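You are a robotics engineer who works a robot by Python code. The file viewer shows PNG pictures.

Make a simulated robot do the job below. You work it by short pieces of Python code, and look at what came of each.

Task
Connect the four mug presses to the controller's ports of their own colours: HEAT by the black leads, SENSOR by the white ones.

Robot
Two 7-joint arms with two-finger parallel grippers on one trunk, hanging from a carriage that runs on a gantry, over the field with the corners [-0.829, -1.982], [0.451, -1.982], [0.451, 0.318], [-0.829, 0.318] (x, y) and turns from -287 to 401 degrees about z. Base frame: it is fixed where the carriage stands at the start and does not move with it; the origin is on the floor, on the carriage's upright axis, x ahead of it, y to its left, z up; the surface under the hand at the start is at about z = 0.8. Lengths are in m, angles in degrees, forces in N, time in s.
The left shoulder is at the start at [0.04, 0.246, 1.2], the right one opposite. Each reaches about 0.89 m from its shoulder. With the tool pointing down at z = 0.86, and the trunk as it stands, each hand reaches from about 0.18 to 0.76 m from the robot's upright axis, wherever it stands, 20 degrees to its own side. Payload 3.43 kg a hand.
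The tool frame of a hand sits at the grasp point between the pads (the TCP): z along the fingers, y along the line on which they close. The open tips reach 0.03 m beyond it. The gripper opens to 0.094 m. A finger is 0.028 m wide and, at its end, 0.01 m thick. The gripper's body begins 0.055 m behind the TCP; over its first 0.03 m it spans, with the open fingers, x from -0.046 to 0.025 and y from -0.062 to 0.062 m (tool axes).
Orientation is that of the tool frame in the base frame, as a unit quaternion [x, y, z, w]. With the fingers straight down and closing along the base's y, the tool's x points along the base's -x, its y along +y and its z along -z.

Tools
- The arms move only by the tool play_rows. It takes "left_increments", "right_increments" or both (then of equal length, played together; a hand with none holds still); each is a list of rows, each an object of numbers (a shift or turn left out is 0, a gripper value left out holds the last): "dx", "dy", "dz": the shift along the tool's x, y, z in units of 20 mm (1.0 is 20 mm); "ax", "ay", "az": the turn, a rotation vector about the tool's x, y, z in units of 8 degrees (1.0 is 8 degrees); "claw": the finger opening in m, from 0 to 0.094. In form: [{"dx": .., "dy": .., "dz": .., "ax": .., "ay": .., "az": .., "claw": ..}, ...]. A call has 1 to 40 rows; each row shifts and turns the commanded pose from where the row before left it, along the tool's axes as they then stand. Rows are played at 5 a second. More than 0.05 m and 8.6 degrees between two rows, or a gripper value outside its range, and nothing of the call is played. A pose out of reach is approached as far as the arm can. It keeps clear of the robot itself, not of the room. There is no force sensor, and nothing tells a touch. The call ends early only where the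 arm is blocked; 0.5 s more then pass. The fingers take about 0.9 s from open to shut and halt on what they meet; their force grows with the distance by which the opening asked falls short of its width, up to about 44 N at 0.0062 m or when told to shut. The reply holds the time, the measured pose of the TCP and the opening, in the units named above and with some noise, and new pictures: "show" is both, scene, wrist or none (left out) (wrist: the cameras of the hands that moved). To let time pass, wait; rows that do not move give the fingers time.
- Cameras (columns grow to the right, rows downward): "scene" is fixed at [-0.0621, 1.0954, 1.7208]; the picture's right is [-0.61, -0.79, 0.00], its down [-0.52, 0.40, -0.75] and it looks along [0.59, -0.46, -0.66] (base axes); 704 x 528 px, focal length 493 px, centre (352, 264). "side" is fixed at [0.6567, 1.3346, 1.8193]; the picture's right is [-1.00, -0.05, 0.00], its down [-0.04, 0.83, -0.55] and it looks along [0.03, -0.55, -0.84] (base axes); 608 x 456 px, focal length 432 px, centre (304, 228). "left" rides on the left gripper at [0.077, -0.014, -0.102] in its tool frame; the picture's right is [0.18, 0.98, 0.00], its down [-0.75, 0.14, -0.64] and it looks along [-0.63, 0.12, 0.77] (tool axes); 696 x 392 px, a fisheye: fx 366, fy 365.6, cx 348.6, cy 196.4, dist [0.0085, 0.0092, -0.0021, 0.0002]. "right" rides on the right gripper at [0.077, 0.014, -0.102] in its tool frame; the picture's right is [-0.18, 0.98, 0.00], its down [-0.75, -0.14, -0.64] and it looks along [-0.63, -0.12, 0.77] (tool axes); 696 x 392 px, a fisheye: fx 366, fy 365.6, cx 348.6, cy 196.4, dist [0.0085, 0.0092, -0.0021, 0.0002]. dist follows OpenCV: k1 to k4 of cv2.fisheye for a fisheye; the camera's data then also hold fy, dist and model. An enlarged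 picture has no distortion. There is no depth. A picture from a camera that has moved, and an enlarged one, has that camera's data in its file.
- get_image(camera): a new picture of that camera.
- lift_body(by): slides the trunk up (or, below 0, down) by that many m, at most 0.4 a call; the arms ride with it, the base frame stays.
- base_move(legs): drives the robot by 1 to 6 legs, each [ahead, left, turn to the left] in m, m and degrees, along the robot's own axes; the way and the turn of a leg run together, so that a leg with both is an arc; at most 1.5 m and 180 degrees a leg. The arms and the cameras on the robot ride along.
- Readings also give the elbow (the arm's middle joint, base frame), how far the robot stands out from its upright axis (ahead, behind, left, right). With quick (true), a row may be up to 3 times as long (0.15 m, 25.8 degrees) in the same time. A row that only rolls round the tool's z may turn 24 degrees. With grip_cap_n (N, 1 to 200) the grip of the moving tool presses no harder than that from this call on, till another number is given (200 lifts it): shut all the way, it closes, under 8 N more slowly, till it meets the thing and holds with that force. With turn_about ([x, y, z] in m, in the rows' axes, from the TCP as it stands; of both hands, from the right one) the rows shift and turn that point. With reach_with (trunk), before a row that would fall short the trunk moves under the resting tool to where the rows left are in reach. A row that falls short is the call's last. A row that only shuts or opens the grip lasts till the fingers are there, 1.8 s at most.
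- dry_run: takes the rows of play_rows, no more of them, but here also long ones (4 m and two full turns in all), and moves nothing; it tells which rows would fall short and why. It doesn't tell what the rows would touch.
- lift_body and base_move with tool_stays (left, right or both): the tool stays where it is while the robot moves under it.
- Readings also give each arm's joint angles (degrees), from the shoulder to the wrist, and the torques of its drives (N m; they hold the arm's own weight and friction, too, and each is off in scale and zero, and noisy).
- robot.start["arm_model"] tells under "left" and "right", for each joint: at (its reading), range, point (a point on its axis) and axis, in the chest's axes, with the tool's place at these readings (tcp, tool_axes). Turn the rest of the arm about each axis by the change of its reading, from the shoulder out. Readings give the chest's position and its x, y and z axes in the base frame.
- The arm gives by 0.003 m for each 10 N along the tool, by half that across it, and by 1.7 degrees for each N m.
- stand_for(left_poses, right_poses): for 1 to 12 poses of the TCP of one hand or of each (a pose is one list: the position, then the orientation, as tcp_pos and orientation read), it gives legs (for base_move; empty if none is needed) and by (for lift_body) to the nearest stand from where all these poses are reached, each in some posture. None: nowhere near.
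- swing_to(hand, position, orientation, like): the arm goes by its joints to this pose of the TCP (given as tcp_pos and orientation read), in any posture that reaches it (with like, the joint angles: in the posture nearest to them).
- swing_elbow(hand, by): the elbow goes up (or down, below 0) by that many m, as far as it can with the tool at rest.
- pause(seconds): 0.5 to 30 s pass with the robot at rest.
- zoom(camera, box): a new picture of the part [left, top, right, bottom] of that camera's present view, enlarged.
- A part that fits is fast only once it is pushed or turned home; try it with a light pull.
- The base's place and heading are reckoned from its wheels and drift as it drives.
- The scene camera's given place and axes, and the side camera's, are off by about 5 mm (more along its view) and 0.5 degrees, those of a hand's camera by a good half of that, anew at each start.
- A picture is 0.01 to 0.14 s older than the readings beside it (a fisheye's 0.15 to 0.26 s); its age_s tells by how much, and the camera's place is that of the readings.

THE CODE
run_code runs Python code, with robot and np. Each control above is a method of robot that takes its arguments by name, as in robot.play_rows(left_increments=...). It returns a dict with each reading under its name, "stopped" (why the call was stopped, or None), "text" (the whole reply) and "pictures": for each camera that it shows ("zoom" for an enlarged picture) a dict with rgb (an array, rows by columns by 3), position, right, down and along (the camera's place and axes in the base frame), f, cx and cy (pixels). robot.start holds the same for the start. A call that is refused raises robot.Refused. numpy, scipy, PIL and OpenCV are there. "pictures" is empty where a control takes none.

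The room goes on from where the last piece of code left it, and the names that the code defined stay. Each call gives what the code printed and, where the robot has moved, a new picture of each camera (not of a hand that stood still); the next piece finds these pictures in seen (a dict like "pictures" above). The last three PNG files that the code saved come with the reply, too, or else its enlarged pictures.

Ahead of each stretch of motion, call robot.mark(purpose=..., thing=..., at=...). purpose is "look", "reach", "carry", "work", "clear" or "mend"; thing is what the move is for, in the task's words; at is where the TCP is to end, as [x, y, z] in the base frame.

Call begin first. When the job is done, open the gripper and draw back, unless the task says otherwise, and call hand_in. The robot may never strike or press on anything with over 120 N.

Request:
begin()

```text
The code runs in /workdir/runs/start0.
clock: 0.0
left_tcp_pos: [0.2942, 0.4473, 1.1604]
left_orientation: [-0.001, 1.0, 0.0, 0.001]
left_grip_width: 0.0941
left_joint angles: [18.6, 133.8, -3.6, 125.9, -77.1, 43.9, 122.2]
left_joint torques: [3.64, 10.01, 6.3, -6.71, -0.09, -0.01, 0.13]
left_elbow: [-0.0047, 0.4917, 1.4314]
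right_tcp_pos: [0.5403, -0.3748, 1.1799]
right_orientation: [0.0, 1.0, 0.0, 0.001]
right_grip_width: 0.0942
right_joint angles: [134.0, -11.4, 121.5, 75.2, 83.7, 46.4, -144.1]
right_joint torques: [19.49, -1.11, -6.65, -5.4, 0.25, 0.25, 0.02]
right_elbow: [0.2938, -0.2049, 1.4251]
trunk travel left (down, up): [-0.353, 0.428]
robot x, y, heading: [0.0004, 0.0006, 0.3]
stands out: [0.595, 0.094, 0.574, 0.47]
chest position: [0.0008, 0.0009, 1.1996]
chest axes: [[1.0, 0.0, 0.0], [0.0, 1.0, 0.0], [0.0, 0.0, 1.0]]
at 0 s; pictures: scene, right, left, side
```

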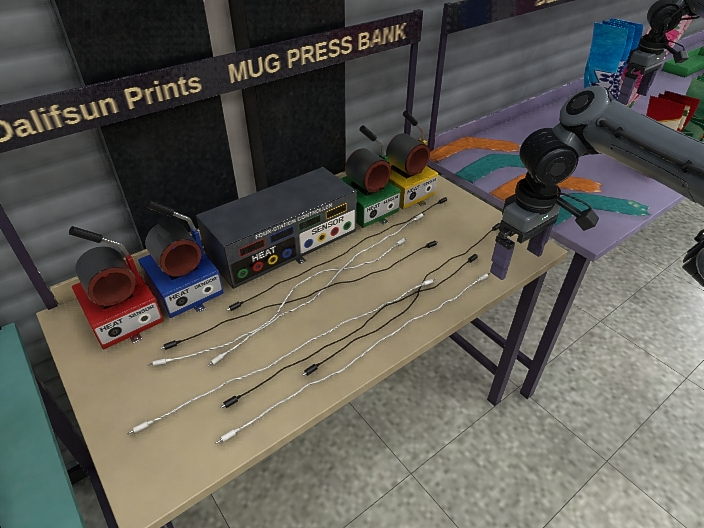

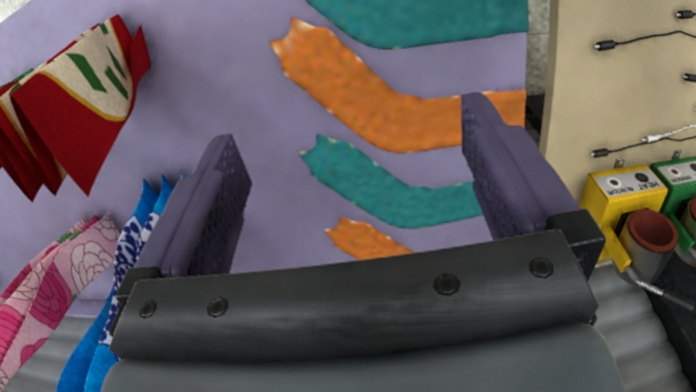

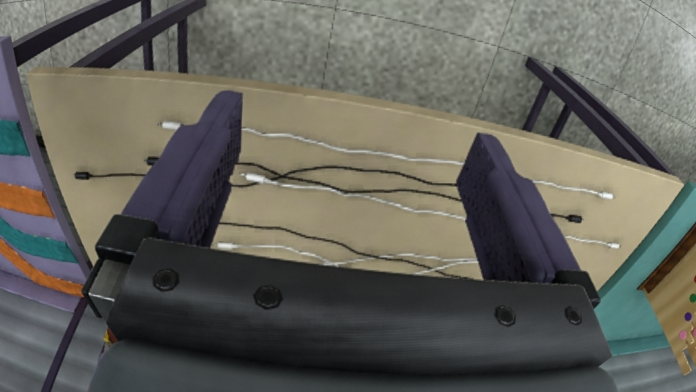

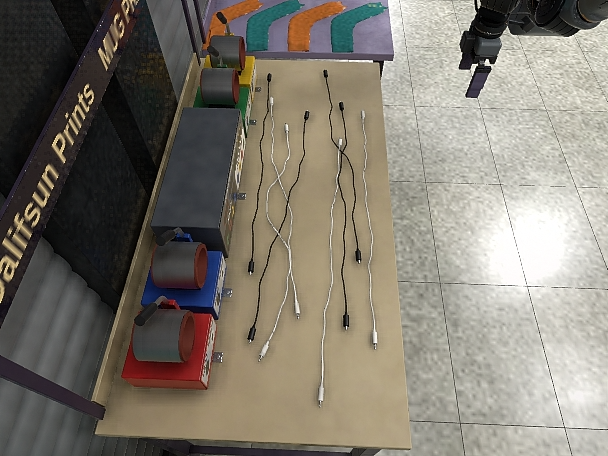

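```python
import numpy as np, cv2, json
from PIL import Image
print(robot.start.keys())
print(robot.start['text'])
print(robot.start['arm_model'])
for k,p in robot.start['pictures'].items():
    print(k,{a:(b if a!='rgb' else b.shape) for a,b in p.items()})
z1=robot.zoom(camera='scene',box=[60,220,240,355])
z2=robot.zoom(camera='scene',box=[205,180,365,300])
z3=robot.zoom(camera='scene',box=[330,120,490,240])
print({a:(b if a!='rgb' else b.shape) for a,b in z1['pictures']['zoom'].items()})
```

```text
dict_keys(['stopped', 'text', 'clock', 'left_tcp_pos', 'left_orientation', 'left_grip_width', 'left_joint angles', 'left_joint torques', 'left_elbow', 'right_tcp_pos', 'right_orientation', 'right_grip_width', 'right_joint angles', 'right_joint torques', 'right_elbow', 'trunk travel left (down, up)', 'robot x, y, heading', 'stands out', 'chest position', 'chest axes', 'pictures', 'arm_model'])
clock: 0.0
left_tcp_pos: [0.2942, 0.4473, 1.1604]
left_orientation: [-0.001, 1.0, 0.0, 0.001]
left_grip_width: 0.0941
left_joint angles: [18.6, 133.8, -3.6, 125.9, -77.1, 43.9, 122.2]
left_joint torques: [3.64, 10.01, 6.3, -6.71, -0.09, -0.01, 0.13]
left_elbow: [-0.0047, 0.4917, 1.4314]
right_tcp_pos: [0.5403, -0.3748, 1.1799]
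right_orientation: [0.0, 1.0, 0.0, 0.001]
right_grip_width: 0.0942
right_joint angles: [134.0, -11.4, 121.5, 75.2, 83.7, 46.4, -144.1]
right_joint torques: [19.49, -1.11, -6.65, -5.4, 0.25, 0.25, 0.02]
right_elbow: [0.2938, -0.2049, 1.4251]
trunk travel left (down, up): [-0.353, 0.428]
robot x, y, heading: [0.0004, 0.0006, 0.3]
stands out: [0.595, 0.094, 0.574, 0.47]
chest position: [0.0008, 0.0009, 1.1996]
chest axes: [[1.0, 0.0, 0.0], [0.0, 1.0, 0.0], [0.0, 0.0, 1.0]]
{'left': {'at': [18.61, 133.79, -3.55, 125.86, -77.11, 43.9, 122.17], 'range': [[-66.0, 170.0], [-23.0, 147.0], [-147.0, 147.0], [2.0, 144.0], [-84.0, 84.0], [-115.0, 115.0], [-172.0, 172.0]], 'point': [[0.04, 0.1732, 0.0], [0.04, 0.2462, 0.0], [0.0176, 0.3196, 0.0667], [-0.0048, 0.4921, 0.2309], [0.2641, 0.4013, 0.2071], [0.2929, 0.4472, 0.1508], [0.293, 0.4472, 0.0958]], 'axis': [[0.0, -1.0, 0.0], [0.9477, 0.0, 0.3191], [0.2208, -0.7219, -0.6559], [0.1712, 0.6907, -0.7026], [-0.3835, -0.6102, -0.6933], [-0.8465, 0.5324, -0.0003], [-0.0002, 0.0003, 1.0]], 'slides': [False, False, False, False, False, False, False], 'tcp': [0.293, 0.4471, -0.0392], 'tool_axes': [[-1.0, 0.0, -0.0002], [0.0, 1.0, -0.0003], [0.0002, -0.0003, -1.0]]}, 'right': {'at': [134.02, -11.39, 121.49, 75.21, 83.66, 46.44, -144.07], 'range': [[-66.0, 170.0], [-23.0, 147.0], [-147.0, 147.0], [2.0, 144.0], [-84.0, 84.0], [-115.0, 115.0], [-172.0, 172.0]], 'point': [[0.04, -0.1732, 0.0], [0.04, -0.2462, 0.0], [0.1117, -0.2261, 0.0693], [0.294, -0.2054, 0.2227], [0.4948, -0.4073, 0.2238], [0.5407, -0.374, 0.17], [0.5407, -0.374, 0.115]], 'axis': [[0.0, -1.0, 0.0], [0.6949, 0.0, -0.7191], [0.705, 0.1975, 0.6812], [0.5183, 0.5121, -0.6849], [0.558, 0.4043, 0.7247], [-0.5868, 0.8097, 0.0], [0.0, 0.0001, -1.0]], 'slides': [False, False, False,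 False, False, False, False], 'tcp': [0.5407, -0.374, -0.02], 'tool_axes': [[-1.0, 0.0, 0.0], [0.0, 1.0, 0.0001], [0.0, 0.0001, -1.0]]}}
scene {'position': array([-0.0621,  1.0954,  1.7208]), 'right': array([-0.6106, -0.792 ,  0.    ]), 'down': array([-0.5232,  0.4034, -0.7507]), 'along': array([ 0.5945, -0.4583, -0.6607]), 'f': 493.0, 'cx': 352.0, 'cy': 264.0, 'age_s': 0.021, 'rgb': (528, 704, 3)}
right {'position': array([ 0.4623, -0.3596,  1.2811]), 'right': array([ 1.839e-01,  9.829e-01, -8.000e-04]), 'down': array([ 0.7534, -0.1404,  0.6424]), 'along': array([ 0.6314, -0.1189, -0.7664]), 'f': 366.0, 'cx': 348.6, 'cy': 196.4, 'fy': 365.6, 'dist': array([ 0.0085,  0.0092, -0.0021,  0.0002]), 'model': 'fisheye', 'age_s': 0.205, 'rgb': (392, 696, 3)}
left {'position': array([0.2148, 0.4334, 1.2629]), 'right': array([-1.849e-01,  9.828e-01, -9.000e-04]), 'down': array([0.7538, 0.1424, 0.6415]), 'along': array([ 0.6306,  0.118 , -0.7671]), 'f': 366.0, 'cx': 348.6, 'cy': 196.4, 'fy': 365.6, 'dist': array([ 0.0085,  0.0092, -0.0021,  0.0002]), 'model': 'fisheye', 'age_s': 0.157, 'rgb': (392, 696, 3)}
side {'position': array([0.6567, 1.3346, 1.8193]), 'right': array([-0.999 , -0.0454,  0.    ]), 'down': array([-0.038 ,  0.8348, -0.5492]), 'along': array([ 0.025 , -0.5487, -0.8357]), 'f': 432.1, 'cx': 304.0, 'cy': 228.0, 'age_s': 0.04, 'rgb': (456, 608, 3)}
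{'position': array([-0.0621,  1.0954,  1.7208]), 'right': array([-0.6106, -0.792 ,  0.    ]), 'down': array([-0.5232,  0.4034, -0.7507]), 'along': array([ 0.5945, -0.4583, -0.6607]), 'f': 1928.0, 'cx': 1142.0, 'cy': 172.1, 'age_s': 0.021, 'rgb': (528, 704, 3)}
at 0 s; pictures: 002_zoom.png, 003_zoom.png, 004_zoom.png
```

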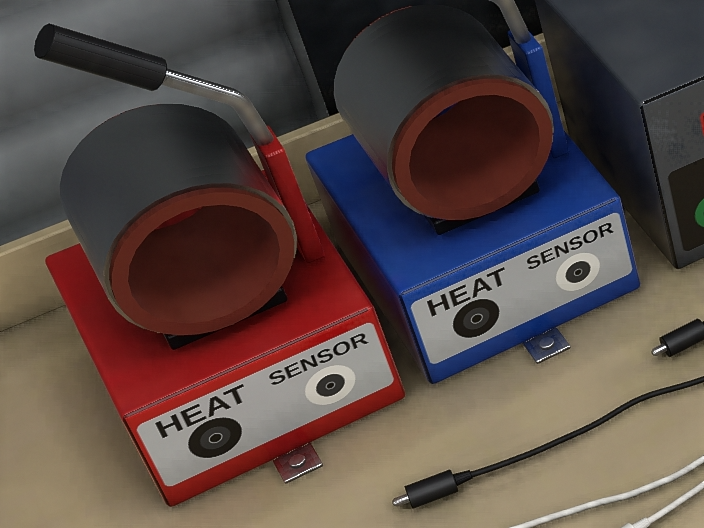

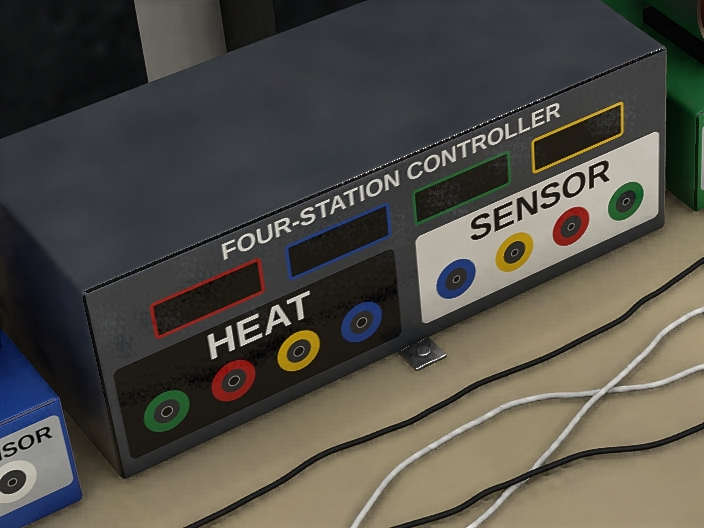

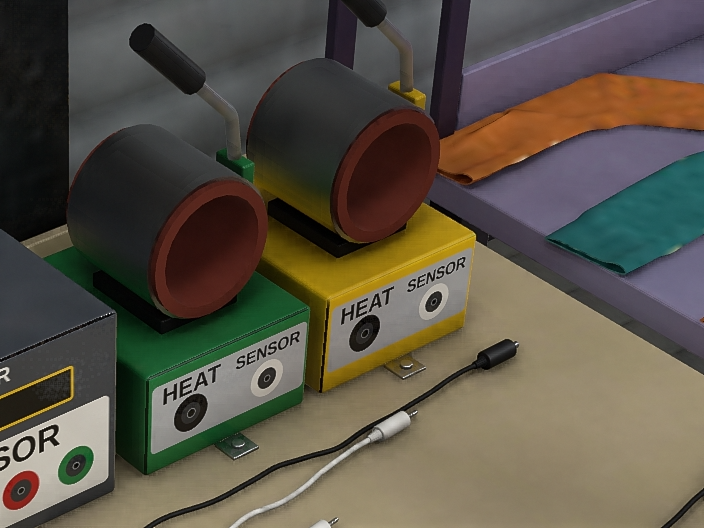

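```python
Z={}
Z['sc_rb']=z1['pictures']['zoom'];Z['sc_c']=z2['pictures']['zoom'];Z['sc_gy']=z3['pictures']['zoom']
Z['sd_a']=robot.zoom(camera='side',box=[220,55,400,190])['pictures']['zoom']
Z['sd_b']=robot.zoom(camera='side',box=[220,160,400,295])['pictures']['zoom']
Z['sd_c']=robot.zoom(camera='side',box=[210,280,400,422])['pictures']['zoom']
```

```text
at 0 s; pictures: 005_zoom.png, 006_zoom.png, 007_zoom.png
```

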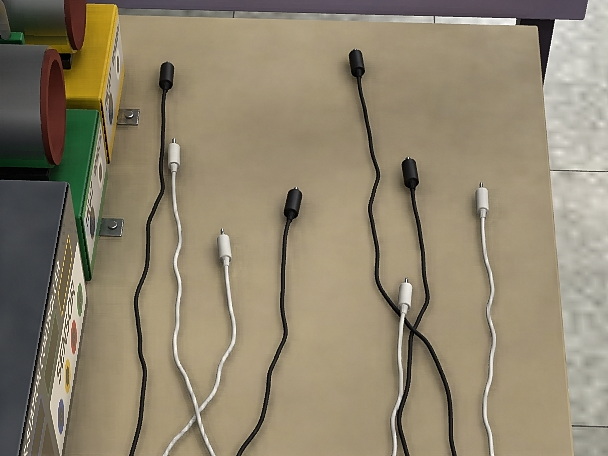

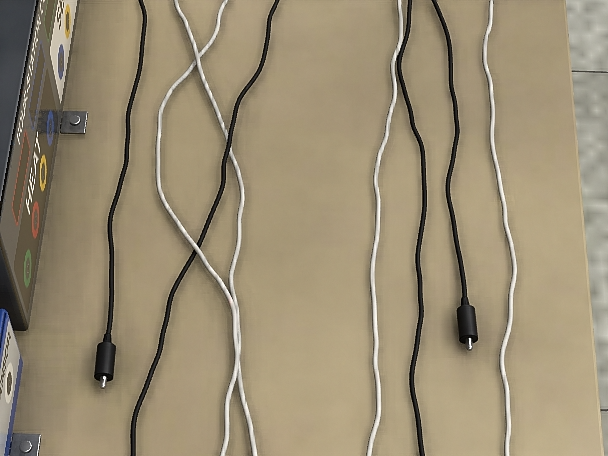

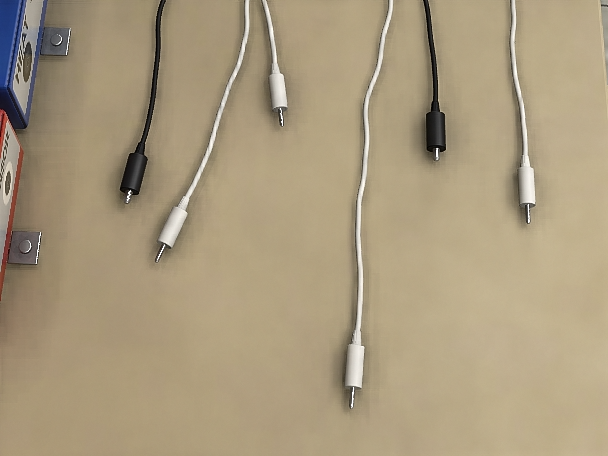

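```python
Z['sc_a']=robot.zoom(camera='scene',box=[110,290,330,455])['pictures']['zoom']
Z['sc_b']=robot.zoom(camera='scene',box=[330,180,510,315])['pictures']['zoom']
Z['sc_m']=robot.zoom(camera='scene',box=[220,230,440,395])['pictures']['zoom']
```

```text
at 0 s; pictures: 008_zoom.png, 009_zoom.png, 010_zoom.png
```

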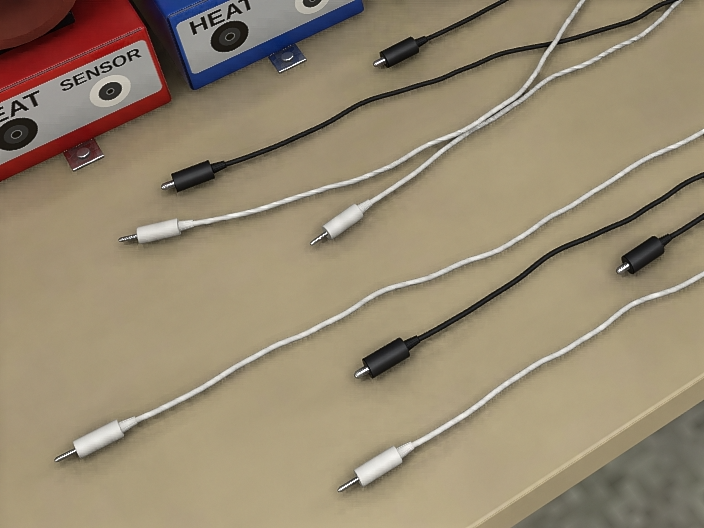

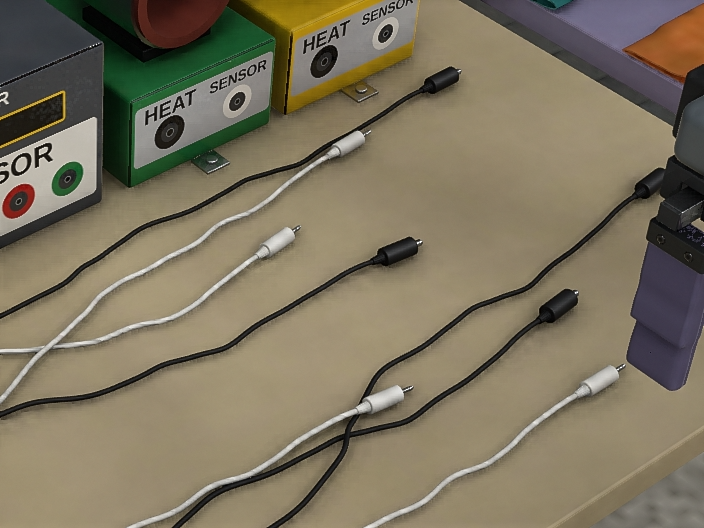

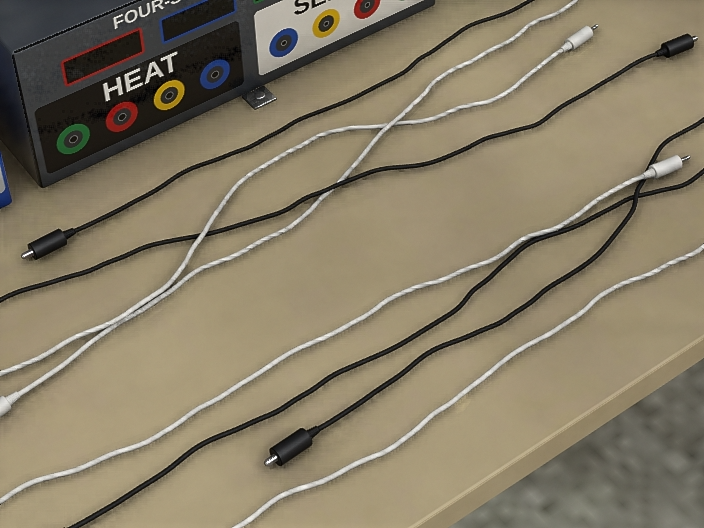

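```python
from scipy.spatial.transform import Rotation as Rot
np.set_printoptions(precision=4,suppress=True,linewidth=160)
def ray(p,u,v):
    x=(u-p['cx'])/p['f']; y=(v-p['cy'])/p.get('fy',p['f'])
    if p.get('model')=='fisheye':
        K=np.array([[p['f'],0,p['cx']],[0,p['fy'],p['cy']],[0,0,1.]])
        x,y=cv2.fisheye.undistortPoints(np.array([[[u,v]]],float),K,np.array(p['dist'],float))[0,0]
    d=p['along']+x*p['right']+y*p['down']
    return np.array(p['position'],float),d/np.linalg.norm(d)
def proj(p,P):
    d=np.array(P,float)-p['position']
    c=np.array([d@p['right'],d@p['down'],d@p['along']])
    if p.get('model')=='fisheye':
        r=np.hypot(c[0],c[1]); th=np.arctan2(r,c[2]); k=p['dist']
        td=th*(1+k[0]*th**2+k[1]*th**4+k[2]*th**6+k[3]*th**8)
        s=td/max(r,1e-9)
        return np.array([p['cx']+p['f']*c[0]*s,p['cy']+p['fy']*c[1]*s])
    return np.array([p['cx']+p['f']*c[0]/c[2],p['cy']+p.get('fy',p['f'])*c[1]/c[2]])
def tri(*obs):
    A=np.zeros((3,3));b=np.zeros(3);rs=[]
    for p,u,v in obs:
        o,d=ray(p,u,v);M=np.eye(3)-np.outer(d,d);A+=M;b+=M@o;rs.append((o,d))
    X=np.linalg.solve(A,b)
    return X,[round(float(np.linalg.norm(np.cross(X-o,d))),4) for o,d in rs]
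def onz(p,u,v,z):
    o,d=ray(p,u,v);return o+d*(z-o[2])/d[2]
def onplane(p,u,v,P0,n):
    o,d=ray(p,u,v);return o+d*((np.array(P0)-o)@n)/(d@n)
pl={ # name: (scene pic,u,v),(side pic,u,v)   body centres
'B1L':(('sc_a',399,51),('sd_b',105,360)),
'B2L':(('sc_a',193,176),('sd_c',133,172)),
'W1L':(('sc_a',158,231),('sd_c',173,226)),
'W2L':(('sc_a',343,220),('sd_c',279,91)),
'W3L':(('sc_a',99,438),('sd_c',355,366)),
'B3L':(('sc_a',386,357),('sd_c',436,130)),
'B4L':(('sc_a',642,254),('sd_b',467,323)),
'W4L':(('sc_a',379,467),('sd_c',527,185)),
'B1R':(('sc_b',442,80),('sd_a',167,75)),
'WaR':(('sc_b',348,143),('sd_a',174,155)),
'WbR':(('sc_b',279,241),('sd_a',224,247)),
'B2R':(('sc_b',398,251),('sd_a',293,203)),
'B4R':(('sc_b',652,182),('sd_a',357,63)),
'B3R':(('sc_b',559,305),('sd_a',410,172)),
'W3R':(('sc_b',384,399),('sd_a',405,296)),
'W4R':(('sc_b',601,380),('sd_a',482,201)),
}
PL={}
for k,(a,b) in pl.items():
    X,r=tri((Z[a[0]],a[1],a[2]),(Z[b[0]],b[1],b[2]));PL[k]=X;print(k,X,r)
print('tabs')
print(tri((Z['sc_rb'],297,461),(Z['sd_c'],26,246)))
print(tri((Z['sc_rb'],548,342),(Z['sd_c'],57,40)))
print(tri((Z['sc_c'],424,350),(Z['sd_b'],75,120)))
print(tri((Z['sc_gy'],237,444),(Z['sd_a'],113,226)))
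print(tri((Z['sc_gy'],405,364),(Z['sd_a'],129,115)))
print('ports')
for a,b in [((167,411),(27,269)),((233,380),(35,220)),((298,351),(43,173)),((361,322),(50,128)),((456,279),(61,62))]:
    print(tri((Z['sc_c'],*a),(Z['sd_b'],*b)))
```

```text
B1L [0.8223 0.7953 0.7996] [0.0007, 0.0007]
B2L [0.8008 0.9775 0.7986] [0.0001, 0.0001]
W1L [0.7663 1.0176 0.7999] [0.0001, 0.0001]
W2L [0.6933 0.9077 0.8008] [0.0001, 0.0001]
W3L [0.629  1.1104 0.8009] [0.0009, 0.0009]
B3L [0.5703 0.9356 0.8024] [0.0007, 0.0007]
B4L [0.5362 0.7515 0.8022] [0.0019, 0.0019]
W4L [0.5018 0.9757 0.8008] [0.001, 0.001]
B1R [0.8436 0.0106 0.7945] [0.0042, 0.0042]
WaR [0.8248 0.1389 0.7952] [0.0037, 0.0037]
WbR [0.764  0.2694 0.7945] [0.0032, 0.0032]
B2R [0.6983 0.2066 0.7963] [0.0038, 0.0038]
B4R [ 0.6378 -0.0163  0.7964] [0.0044, 0.0044]
B3R [0.5802 0.157  0.7971] [0.0044, 0.0044]
W3R [0.5854 0.3317 0.7977] [0.0036, 0.0036]
W4R [0.5075 0.1943 0.7956] [0.0039, 0.0039]
tabs
(array([0.8742, 1.0356, 0.7965]), [0.0009, 0.0009])
(array([0.8752, 0.8686, 0.7952]), [0.0009, 0.0009])
(array([0.8767, 0.555 , 0.7941]), [0.0009, 0.0009])
(array([0.8774, 0.242 , 0.7925]), [0.0027, 0.0027])
(array([0.8788, 0.0735, 0.7917]), [0.0034, 0.0034])
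ports
(array([0.8892, 0.7311, 0.8285]), [0.0002, 0.0002])
(array([0.889 , 0.6851, 0.8294]), [0.0006, 0.0006])
(array([0.8888, 0.6385, 0.8293]), [0.0011, 0.0011])
(array([0.8892, 0.5917, 0.829 ]), [0.0014, 0.0014])
(array([0.8894, 0.5187, 0.8284]), [0.0015, 0.0015])
at 0 s; pictures: none, as the robot has not moved
```

```python
Z['sd_p']=robot.zoom(camera='side',box=[300,305,400,380])['pictures']['zoom']
Z['sd_x']=robot.zoom(camera='side',box=[240,200,340,275])['pictures']['zoom']
Z['sc_x']=robot.zoom(camera='scene',box=[225,265,335,347])['pictures']['zoom']
for k in ['sd_p','sd_x','sc_x']: print(k,Z[k]['f'],Z[k]['cx'],Z[k]['cy'])
```

```text
sd_p 2627.4 24.3 -468.2
sd_x 2627.4 389.1 170.2
sc_x 3154.9 812.8 -4.8
at 0 s; pictures: 011_zoom.png, 012_zoom.png, 013_zoom.png
```

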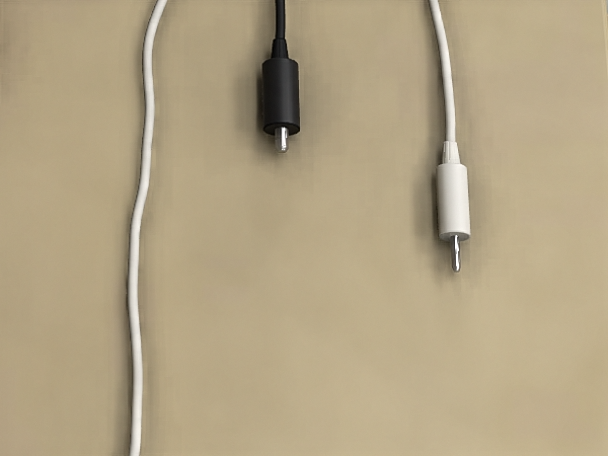

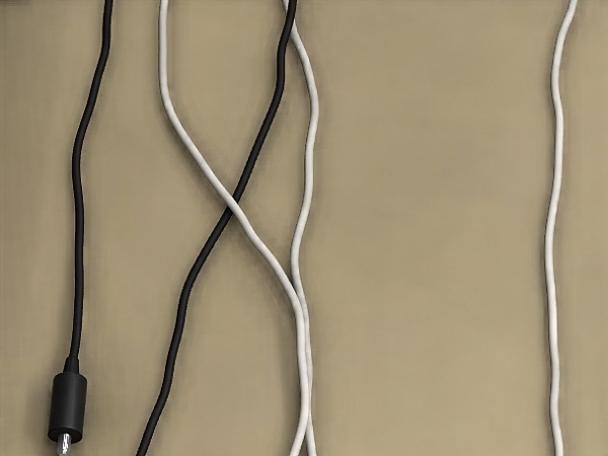

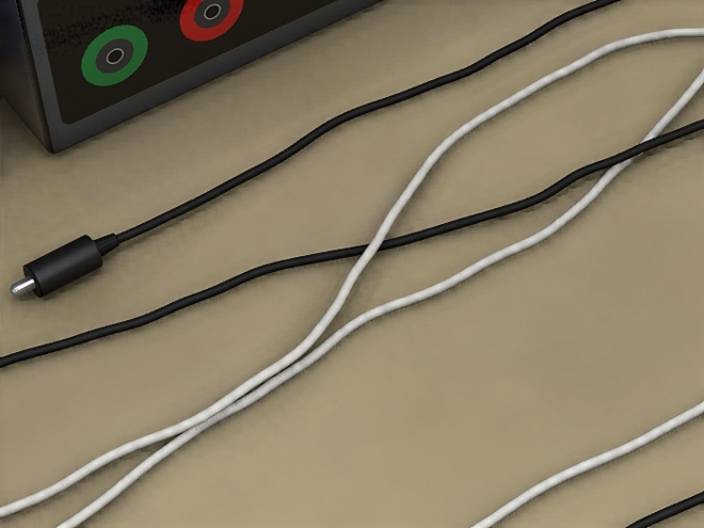

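```python
Z['sc_y']=robot.zoom(camera='scene',box=[365,250,475,332])['pictures']['zoom']
Z['sd_rb']=robot.zoom(camera='side',box=[90,220,320,392])['pictures']['zoom']
Z['sd_gy']=robot.zoom(camera='side',box=[160,20,320,140])['pictures']['zoom']
```

```text
at 0 s; pictures: 014_zoom.png, 015_zoom.png, 016_zoom.png
```

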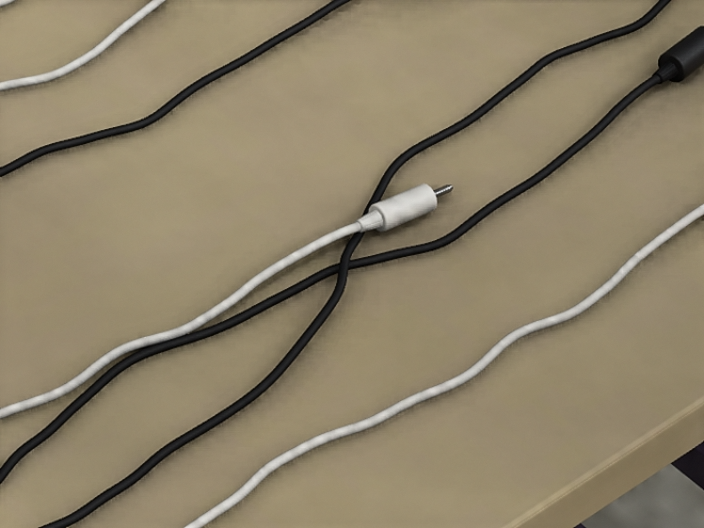

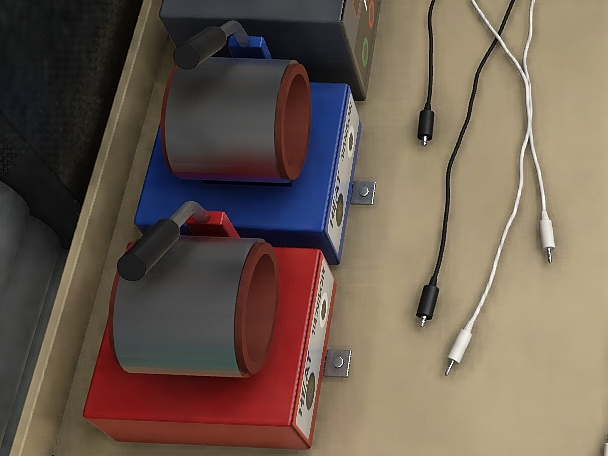

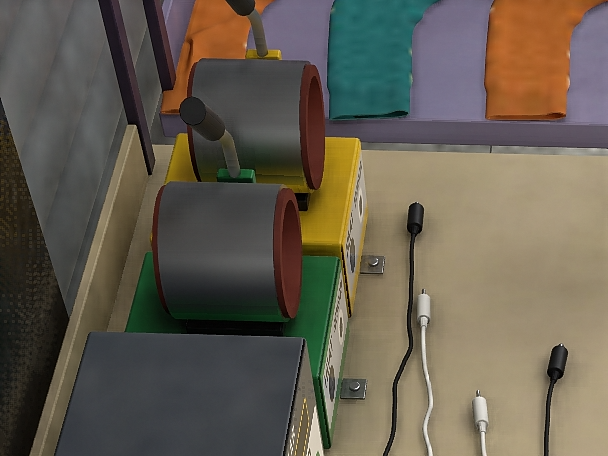

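```python
print('red box top front corners',tri((Z['sc_rb'],124,417),(Z['sd_rb'],292,427)),tri((Z['sc_rb'],373,308),(Z['sd_rb'],321,249)))
print('red bottom front L',tri((Z['sc_rb'],169,506),(Z['sd_rb'],310,449)))
print('blue top front',tri((Z['sc_rb'],402,294),(Z['sd_rb'],325,232)),tri((Z['sc_rb'],620,197),(Z['sd_rb'],347,84)))
print('blue bottom',tri((Z['sc_rb'],431,384),(Z['sd_rb'],339,264)))
print('ctrl top front L',tri((Z['sc_c'],85,292),(Z['sd_rb'],341,23)))
print('ctrl top front R',tri((Z['sc_c'],665,48),(Z['sd_gy'],304,338)))
print('ctrl bottom L',tri((Z['sc_c'],124,478),(Z['sd_rb'],366,99)))
print('yellow top R',tri((Z['sc_gy'],475,234),(Z['sd_gy'],359,139)))
print('red mug front centre',tri((Z['sc_rb'],202,262),(Z['sd_rb'],259,310)))
print('yellow mug front centre',tri((Z['sc_gy'],386,176),(Z['sd_gy'],313,128)))
for n,a,b in [('redH',(214,437),(311,390)),('redS',(329,385),(324,311)),('bluH',(476,318),(340,209)),('bluS',(578,272),(351,142))]:
    print(n,tri((Z['sc_rb'],*a),(Z['sd_rb'],*b)))
for n,a,b in [('grH',(190,413),(331,382)),('grS',(267,378),(338,328)),('yeH',(364,333),(351,258)),('yeS',(433,301),(357,216))]:
    print(n,tri((Z['sc_gy'],*a),(Z['sd_gy'],*b)))
S0=robot.start['pictures']
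for n,u,v in [('front R corner',568,250),('front edge',350,402),('front edge2',147,527),('back L',38,314)]:
    print(n,onz(S0['scene'],u,v,0.792))
for n,u,v in [('front far',379,62),('front near',411,448),('back near',96,434)]:
    print(n,onz(S0['side'],u,v,0.792))
print('sign',onplane(S0['scene'],420,12,[1.13,0,0],np.array([1,0,0])),onplane(S0['scene'],418,40,[1.13,0,0],np.array([1,0,0])))
Z['sc_w']=robot.zoom(camera='scene',box=[280,250,390,332])['pictures']['zoom']
Z['l0']=robot.zoom(camera='left',box=[40,60,400,263])['pictures']['zoom']
Z['r0']=robot.zoom(camera='right',box=[500,0,696,250])['pictures']['zoom']
```

```text
red box top front corners (array([0.8875, 1.1104, 0.8752]), [0.0028, 0.0028]) (array([0.8885, 0.9607, 0.8737]), [0.0006, 0.0006])
red bottom front L (array([0.8879, 1.1102, 0.7948]), [0.0017, 0.0017])
blue top front (array([0.888 , 0.9434, 0.874 ]), [0.0021, 0.0021]) (array([0.8911, 0.7934, 0.8722]), [0.0001, 0.0001])
blue bottom (array([0.8886, 0.9436, 0.7936]), [0.0003, 0.0003])
ctrl top front L (array([0.8905, 0.7655, 0.9375]), [0.0008, 0.0008])
ctrl top front R (array([0.8924, 0.343 , 0.9367]), [0.0026, 0.0026])
ctrl bottom L (array([0.8879, 0.7666, 0.7943]), [0.0007, 0.0007])
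yellow top R (array([ 0.893 , -0.0025,  0.8703]), [0.0037, 0.0037])
red mug front centre (array([0.9144, 1.0372, 0.9368]), [0.0021, 0.0021])
yellow mug front centre (array([0.9194, 0.0721, 0.933 ]), [0.0034, 0.0034])
redH (array([0.8864, 1.0711, 0.8329]), [0.001, 0.001])
redS (array([0.8869, 1.0012, 0.8315]), [0.0013, 0.0013])
bluH (array([0.8875, 0.9043, 0.831 ]), [0.0001, 0.0001])
bluS (array([0.8879, 0.8335, 0.8298]), [0.0001, 0.0001])
grH (array([0.8911, 0.2754, 0.8276]), [0.0036, 0.0036])
grS (array([0.8942, 0.201 , 0.8234]), [0.0027, 0.0027])
yeH (array([0.8931, 0.1068, 0.8243]), [0.0023, 0.0023])
yeS (array([0.8965, 0.0335, 0.8183]), [0.001, 0.001])
front R corner [ 0.4345 -0.0911  0.792 ]
front edge [0.4184 0.7305 0.792 ]
front edge2 [0.4362 1.1709 0.792 ]
back L [1.1106 1.2051 0.792 ]
front far [ 0.4367 -0.108   0.792 ]
front near [0.434  1.2103 0.792 ]
back near [1.1133 1.214  0.792 ]
sign [ 1.13   -0.0906  1.2962] [ 1.13   -0.0922  1.2131]
at 0 s; pictures: 017_zoom.png, 018_zoom.png, 019_zoom.png
```

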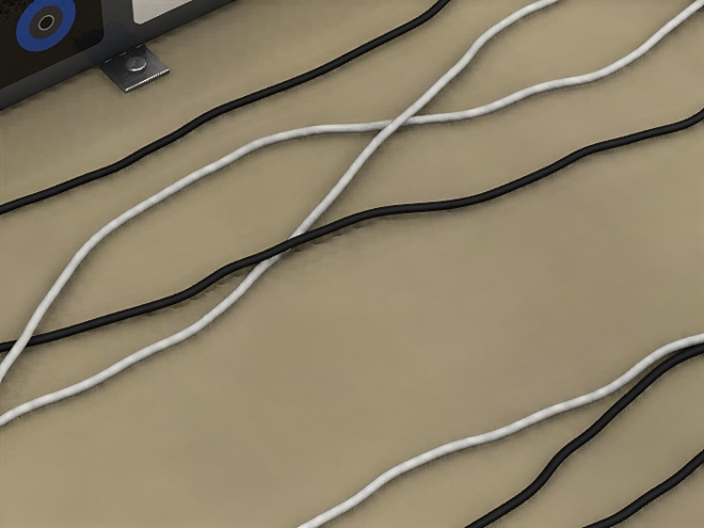

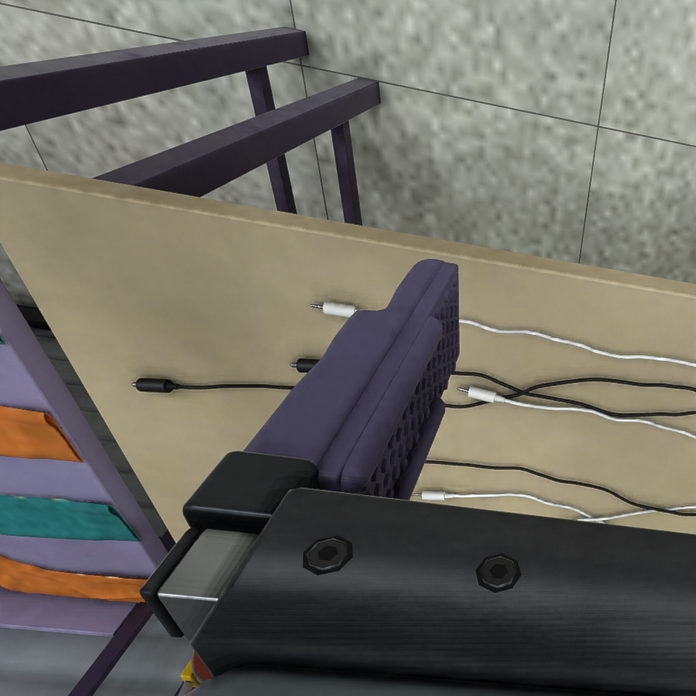

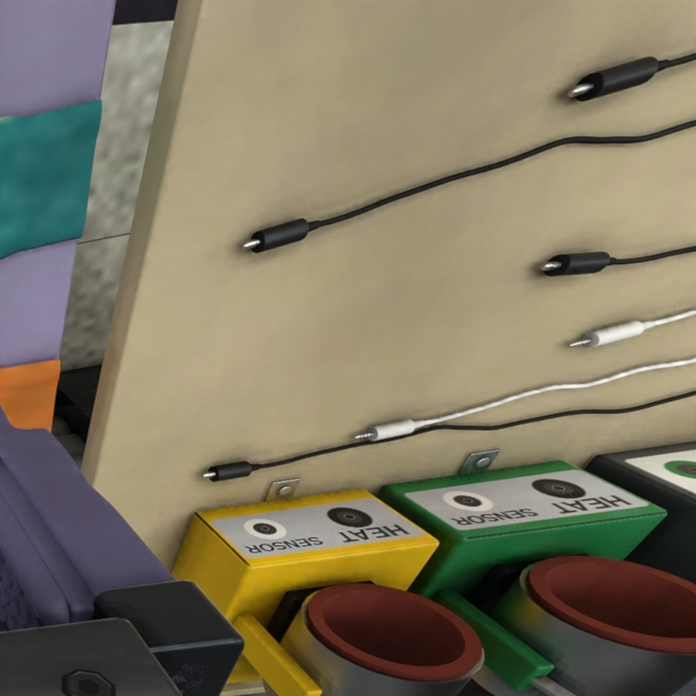

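```python
AM=robot.start['arm_model']
def rotm(ax,a):
    ax=np.array(ax,float);ax/=np.linalg.norm(ax)
    K=np.array([[0,-ax[2],ax[1]],[ax[2],0,-ax[0]],[-ax[1],ax[0],0]])
    return np.eye(3)+np.sin(a)*K+(1-np.cos(a))*K@K
def fk(h,q,jac=False):
    m=AM[h];R=np.eye(3);t=np.zeros(3);pts=[];axs=[]
    for i in range(7):
        p=np.array(m['point'][i]);a=np.array(m['axis'][i]);a=a/np.linalg.norm(a)
        pts.append(R@p+t);axs.append(R@a)
        Ri=rotm(a,np.radians(q[i]-m['at'][i]));ti=p-Ri@p
        t=R@ti+t;R=R@Ri
    P=R@np.array(m['tcp'])+t;T=R@np.array(m['tool_axes']).T
    if jac:
        J=np.array([np.r_[np.cross(axs[i],P-pts[i]),axs[i]] for i in range(7)]).T
        return P,T,J,pts
    return P,T
def ik(h,P,T,q0,it=80,mar=3,cen=0.05):
    rg=np.array(AM[h]['range']);lo=rg[:,0]+mar;hi=rg[:,1]-mar;q=np.clip(np.array(q0,float),lo,hi);mid=(lo+hi)/2
    for k in range(it):
        p,t,J,pts=fk(h,q,True)
        e=np.r_[P-p,0.2*Rot.from_matrix(T@t.T).as_rotvec()]
        Jw=J.copy();Jw[3:]*=0.2
        if np.linalg.norm(e)<3e-4 and k>min(25,it//2): break
        free=np.ones(7,bool)
        for _ in range(3):
            Jf=Jw*free
            Ji=Jf.T@np.linalg.inv(Jf@Jf.T+4e-4*np.eye(6))
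            dq=Ji@e
            if k<it//2:
                g=-cen*((q-mid)/(hi-mid))**3*free*3
                dq+=(np.eye(7)-Ji@Jf)@g
            bad=((q<=lo+1e-6)&(dq<0))|((q>=hi-1e-6)&(dq>0))
            if not (bad&free).any():break
            free&=~bad
        dq=np.degrees(dq*free);n=np.abs(dq).max()
        if n>20:dq*=20/n
        q=np.clip(q+dq,lo,hi)
    p,t,J,pts=fk(h,q,True)
    e=np.linalg.norm(np.r_[P-p,0.2*Rot.from_matrix(T@t.T).as_rotvec()])
    return q,e,pts
def toolR(yaw,th,roll=0):
    # pin direction at yaw; fingers lean forward by th; roll about the pin
    R0=np.array([[-1,0,0],[0,1,0],[0,0,-1.]])
    return rotm([0,0,1],np.radians(yaw))@rotm([1,0,0],np.radians(roll))@rotm([0,1,0],-np.radians(th))@R0
print(toolR(0,25))
def tochest(st,P,T):
    Rz=rotm([0,0,1],np.radians(st[2]));return Rz.T@(np.array(P)-np.array([st[0],st[1],st[3]])),Rz.T@T
rng=np.random.default_rng(0)
def allik(h,st,P,T,n=10):
    p,t=tochest(st,P,T);rg=np.array(AM[h]['range']);out=[]
    for i in range(n):
        q0=rng.uniform(rg[:,0],rg[:,1]) if i else AM[h]['at']
        q,e,pts=ik(h,p,t,q0)
        if e<1e-3 and all(np.abs(q-o[0]).max()>25 for o in out): out.append((q,pts[3]))
    return out
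import time;t0=time.time()
st=(0.40,0.318,8,1.2)
for h,P,yaw in [('left',[0.82,0.78,0.83],90),('left',[0.63,1.09,0.83],90),('left',[0.50,0.96,0.83],90),('left',[0.86,1.07,0.856],0),('left',[0.86,0.73,0.856],0),('left',[0.86,0.38,0.856],0),('right',[0.84,0.02,0.83],-90),('right',[0.585,0.345,0.83],-90),('right',[0.51,0.21,0.83],-90),('right',[0.86,0.04,0.856],0),('right',[0.86,0.43,0.856],0),('right',[0.86,0.59,0.856],0),('right',[0.86,0.685,0.856],0)]:
    print(h,P,yaw)
    for q,el in allik(h,st,P,toolR(yaw,23)): print('    ',np.round(q),el)
print(time.time()-t0)
```

```text
[[-0.9063  0.      0.4226]
 [ 0.      1.      0.    ]
 [-0.4226  0.     -0.9063]]
left [0.82, 0.78, 0.83] 90
     [  94.   48. -118.   96.  -80.  -18. -138.] [0.2885 0.4787 0.0022]
left [0.63, 1.09, 0.83] 90
     [ 21.  92. -45.  84. -60. -18. 165.] [ 0.0652  0.5855 -0.004 ]
     [ 66.  11.  88.  82.  68. -27. -90.] [ 0.3378  0.3429 -0.1333]
     [ 55.  91. -79.  84. -61. -19. 164.] [ 0.0631  0.5856 -0.0083]
     [  6.  24.  52.  89. -22. -92.  51.] [ 0.0898  0.4081 -0.2951]
     [ -45.  126.  -25.   90.  -21.    3. -163.] [0.1929 0.5289 0.1117]
left [0.5, 0.96, 0.83] 90
     [ 102.  121. -120.  120.  -72.  -38.  169.] [-0.1035  0.551  -0.0475]
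     [ -20.  125.  -52.  124.  -18.  -22. -165.] [0.1177 0.5367 0.1593]
     [ 101.   17.  122.  123.   39.  -26. -137.] [0.3542 0.3683 0.0463]
     [-63.  54.  55. 119. -81. -42. 166.] [-0.1129  0.534  -0.0978]
     [  3.  -4.  77. 123. -42. -99.  45.] [ 0.0661  0.2536 -0.3392]
left [0.86, 1.07, 0.856] 0
     [ 68.  57. -61.  27. -67.   1.  46.] [ 0.2366  0.517  -0.0617]
     [  61.   26.   51.   36.   58.  -74. -118.] [ 0.3066  0.4152 -0.1272]
left [0.86, 0.73, 0.856] 0
     [-60. 129.  28. 110. -32. -10. 132.] [0.2466 0.5021 0.0873]
     [ 71.  66. -84. 107. -60. -22. 116.] [ 0.1965  0.5442 -0.0499]
left [0.86, 0.38, 0.856] 0
     [ 82.  13. -97. 102. -79. -33. 169.] [ 0.3726  0.2945 -0.0532]
     [  20.    6.  -49.  109.   22. -101.   21.] [ 0.1771  0.2581 -0.3112]
     [ 117.   -7. -139.  108.  -38.  -10. -169.] [0.3479 0.1827 0.1302]
right [0.84, 0.02, 0.83] -90
right [0.585, 0.345, 0.83] -90
right [0.51, 0.21, 0.83] -90
     [  89.  -18. -122.  141.  -76.   -3.  -16.] [ 0.3545 -0.118  -0.0211]
right [0.86, 0.04, 0.856] 0
     [  -5.   -4.   15.  129.    3. -100.  -12.] [ 0.0394 -0.2298 -0.3399]
     [  -6.   15.   -2.  128.   45. -103.  -28.] [ 0.0389 -0.3319 -0.3293]
     [ 47.  72. -60. 126. -74. -36. 142.] [ 0.147  -0.5594 -0.0792]
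right [0.86, 0.43, 0.856] 0
     [  30.    2.  -59.   99.   24. -105.   43.] [ 0.2249 -0.233  -0.2853]
     [ 103.   -7. -122.   94.  -63.  -11. -161.] [ 0.368  -0.1767  0.0578]
right [0.86, 0.59, 0.856] 0
right [0.86, 0.685, 0.856] 0
16.221142053604126
at 0 s; pictures: none, as the robot has not moved
```

```python
Z['sd_h']=robot.zoom(camera='side',box=[420,0,560,105])['pictures']['zoom']
Z['sc_h']=robot.zoom(camera='scene',box=[450,140,640,290])['pictures']['zoom']
Z['l_f']=robot.zoom(camera='left',box=[110,60,590,330])['pictures']['zoom']
print({k:v for k,v in Z['l_f'].items() if k!='rgb'})
```

```text
{'position': array([0.2148, 0.4334, 1.2629]), 'right': array([-0.1849,  0.9828, -0.0009]), 'down': array([0.7538, 0.1424, 0.6415]), 'along': array([ 0.6306,  0.118 , -0.7671]), 'f': 430.7, 'cx': 345.1, 'cy': 350.1, 'age_s': 0.157}
at 0 s; pictures: 020_zoom.png, 021_zoom.png, 022_zoom.png
```

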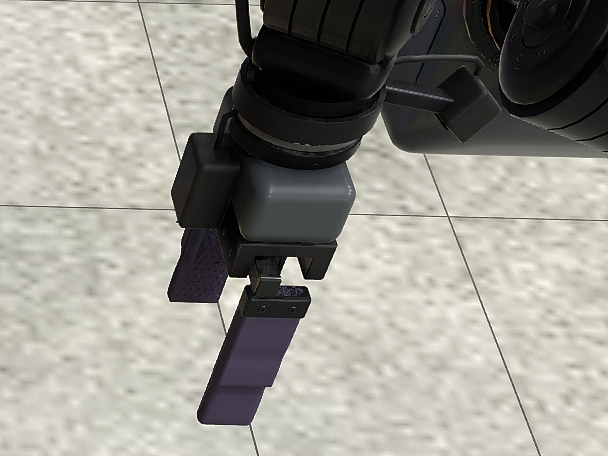

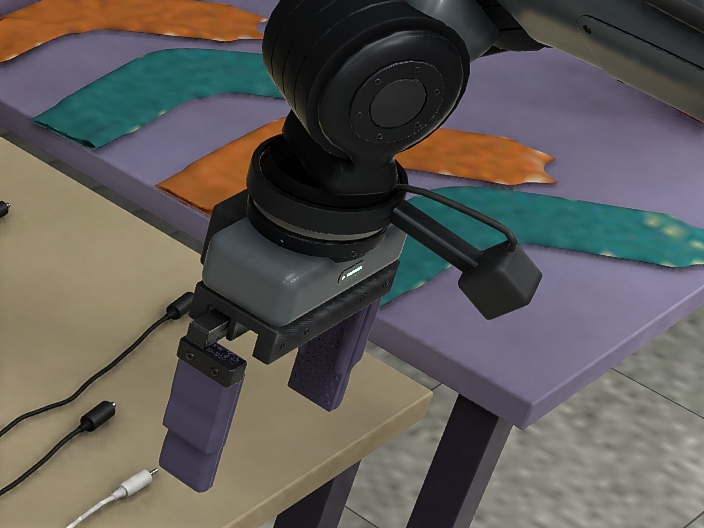

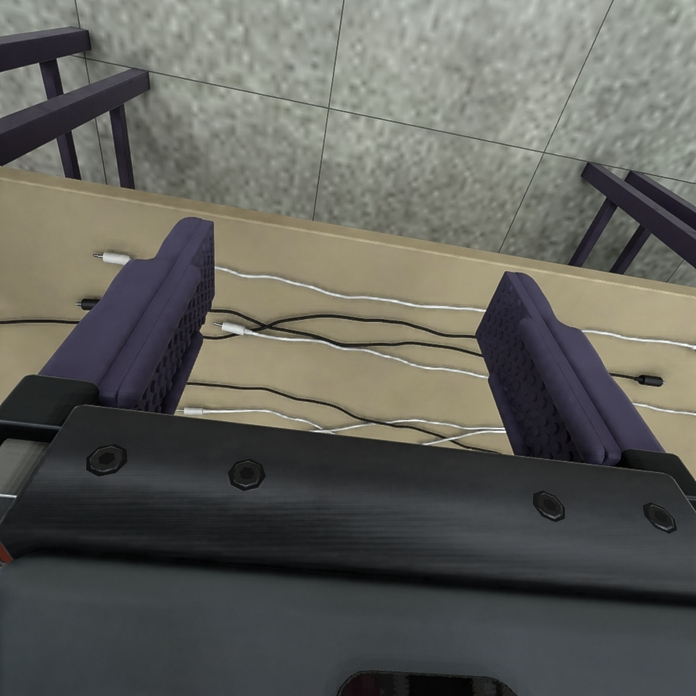

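```python
def pose(r,h):
    return np.array(r[h+'_tcp_pos'],float),Rot.from_quat(r[h+'_orientation']).as_matrix()
def intool(p,P,T):
    q=dict(p);q['position']=T.T@(p['position']-P)
    for k in ['right','down','along']:q[k]=T.T@p[k]
    return q
r=robot.zoom(camera='left',box=[170,75,290,225]);Z['lf1']=r['pictures']['zoom'];print(r.keys());print(r['text'])
Z['lf2']=robot.zoom(camera='left',box=[430,115,570,255])['pictures']['zoom']
for h in ['left','right']:
    P,T=pose(robot.start,h);q=intool(S0[h],P,T);print(h,q['position'],q['right'],q['down'],q['along'])
for i in range(4):
    r=robot.get_image(camera='left');print(r.get('left_tcp_pos'),r.get('left_orientation'),r['pictures']['left']['position'],r['pictures']['left']['along'])
```

```text
dict_keys(['stopped', 'text', '4.14 times; it has an f, cx and cy of its own', 'pictures'])
4.14 times; it has an f, cx and cy of its own
left [ 0.0792 -0.0137 -0.1027] [0.1829 0.9832 0.0005] [-0.7554  0.1409 -0.64  ] [-0.6293  0.1167  0.7684]
right [ 0.0778  0.0152 -0.1014] [-0.1839  0.9829  0.0012] [-0.7547 -0.1404 -0.6409] [-0.6299 -0.1189  0.7677]
None None [0.2148 0.4334 1.2629] [ 0.6306  0.118  -0.7671]
None None [0.2148 0.4334 1.2629] [ 0.6306  0.118  -0.7671]
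None None [0.2148 0.4334 1.2629] [ 0.6306  0.118  -0.7671]
None None [0.2148 0.4334 1.2629] [ 0.6306  0.118  -0.7671]
at 0 s; pictures: 023_zoom.png, 024_zoom.png
```

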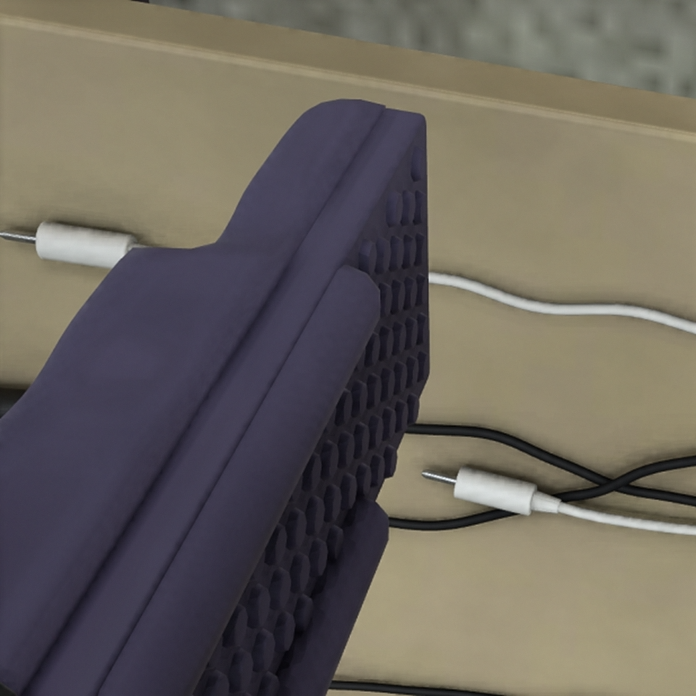

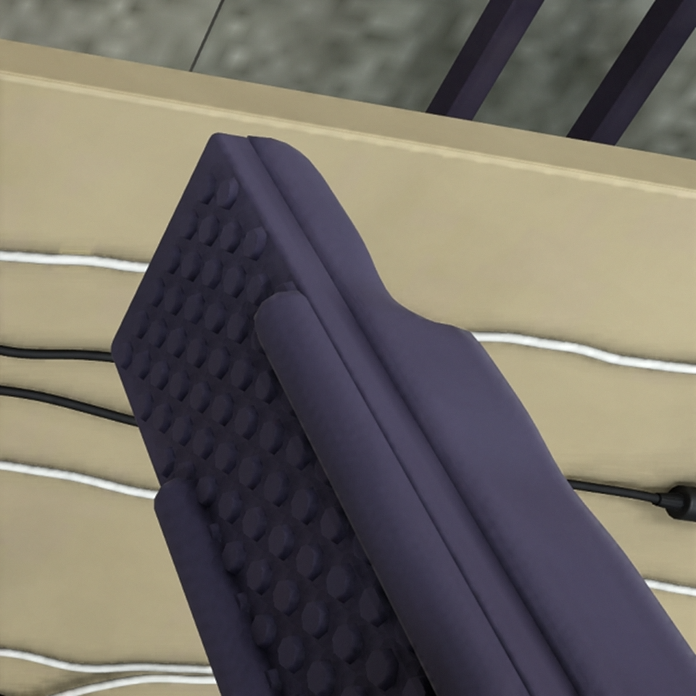

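```python
for i in range(5):
    r=robot.pause(seconds=0.5);p=robot.get_image(camera='left')['pictures']['left']
    print(r['clock'],r['left_tcp_pos'],r['left_orientation'],r['left_joint angles'],r['left_joint torques'],p['position'],p['along'],p['right'])
P0=np.array([0.2938,0.4474,1.1604]);T0=toolR(0,0)
def camtool(p,h):
    # picture's camera re-expressed in the tool frame with the nominal mount, keeping the zoom's own axes
    return p
for nm,u,v,y in [('lf1',426,113,-0.047),('lf1',430,378,-0.047),('lf2',214,133,0.047),('lf2',110,355,0.047),('lf1',378,285,-0.045),('lf2',256,310,0.045)]:
    q=intool(Z[nm],np.array([0.2148,0.4334,1.2629])-T0@np.array([0.077,-0.014,-0.102]),T0)
    print(nm,onplane(q,u,v,[0,y,0],np.array([0,1.,0])))
q=intool(Z['l_f'],np.array([0.2148,0.4334,1.2629])-T0@np.array([0.077,-0.014,-0.102]),T0)
for u,v in [(77,405),(673,474),(106,460),(247,474),(549,505),(660,517)]:
    print(onplane(q,u,v,[0.023,0,0],np.array([1.,0,0])))
r=robot.dry_run(left_increments=[{'dz':1}]);print(r)
```

```text
0.5 [0.2942, 0.4473, 1.1604] [-0.001, 1.0, 0.0, 0.001] [18.6, 133.8, -3.5, 125.9, -77.1, 43.9, 122.2] [3.6, 10.19, 6.67, -6.92, -0.08, -0.03, 0.16] [0.2147 0.4333 1.2629] [ 0.6306  0.1179 -0.7671] [-0.1848  0.9828 -0.0009]
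1.0 [0.2942, 0.4473, 1.1604] [-0.001, 1.0, 0.0, 0.001] [18.6, 133.8, -3.6, 125.9, -77.1, 43.9, 122.2] [3.64, 10.22, 6.41, -6.94, -0.12, -0.01, 0.18] [0.2148 0.4334 1.2629] [ 0.6306  0.118  -0.7671] [-0.1849  0.9828 -0.0009]
1.5 [0.2942, 0.4473, 1.1604] [-0.001, 1.0, 0.0, 0.001] [18.6, 133.8, -3.6, 125.9, -77.1, 43.9, 122.2] [3.68, 10.19, 6.35, -6.77, -0.12, 0.0, 0.18] [0.2148 0.4334 1.2629] [ 0.6306  0.118  -0.7671] [-0.1849  0.9828 -0.0008]
2.0 [0.2942, 0.4473, 1.1604] [-0.001, 1.0, 0.0, 0.001] [18.6, 133.8, -3.6, 125.9, -77.1, 43.9, 122.2] [3.78, 10.37, 6.32, -6.73, -0.13, -0.01, 0.14] [0.2148 0.4334 1.2629] [ 0.6306  0.118  -0.7671] [-0.1849  0.9828 -0.0009]
2.5 [0.2942, 0.4473, 1.1604] [-0.001, 1.0, 0.0, 0.001] [18.6, 133.8, -3.6, 125.9, -77.1, 43.9, 122.2] [3.95, 10.33, 6.21, -6.86, -0.12, 0.0, 0.14] [0.2148 0.4334 1.2629] [ 0.6306  0.1179 -0.7671] [-0.1849  0.9828 -0.0009]
lf1 [ 0.0092 -0.047   0.0392]
lf1 [-0.0224 -0.047   0.0401]
lf2 [0.0205 0.047  0.016 ]
lf2 [-0.0051  0.047   0.0154]
lf1 [ 0.0054 -0.045   0.0129]
lf2 [ 0.0173  0.045  -0.0072]
[ 0.023  -0.0445 -0.0581]
[ 0.023   0.0553 -0.0574]
[ 0.023  -0.0368 -0.0668]
[ 0.023  -0.0179 -0.0666]
[ 0.023   0.0281 -0.0664]
[ 0.023   0.0471 -0.0664]
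{'stopped': None, 'text': 'every row is in reach', 'every row is in reach': '', 'pictures': {}}
at 3 s; pictures: scene, side
```

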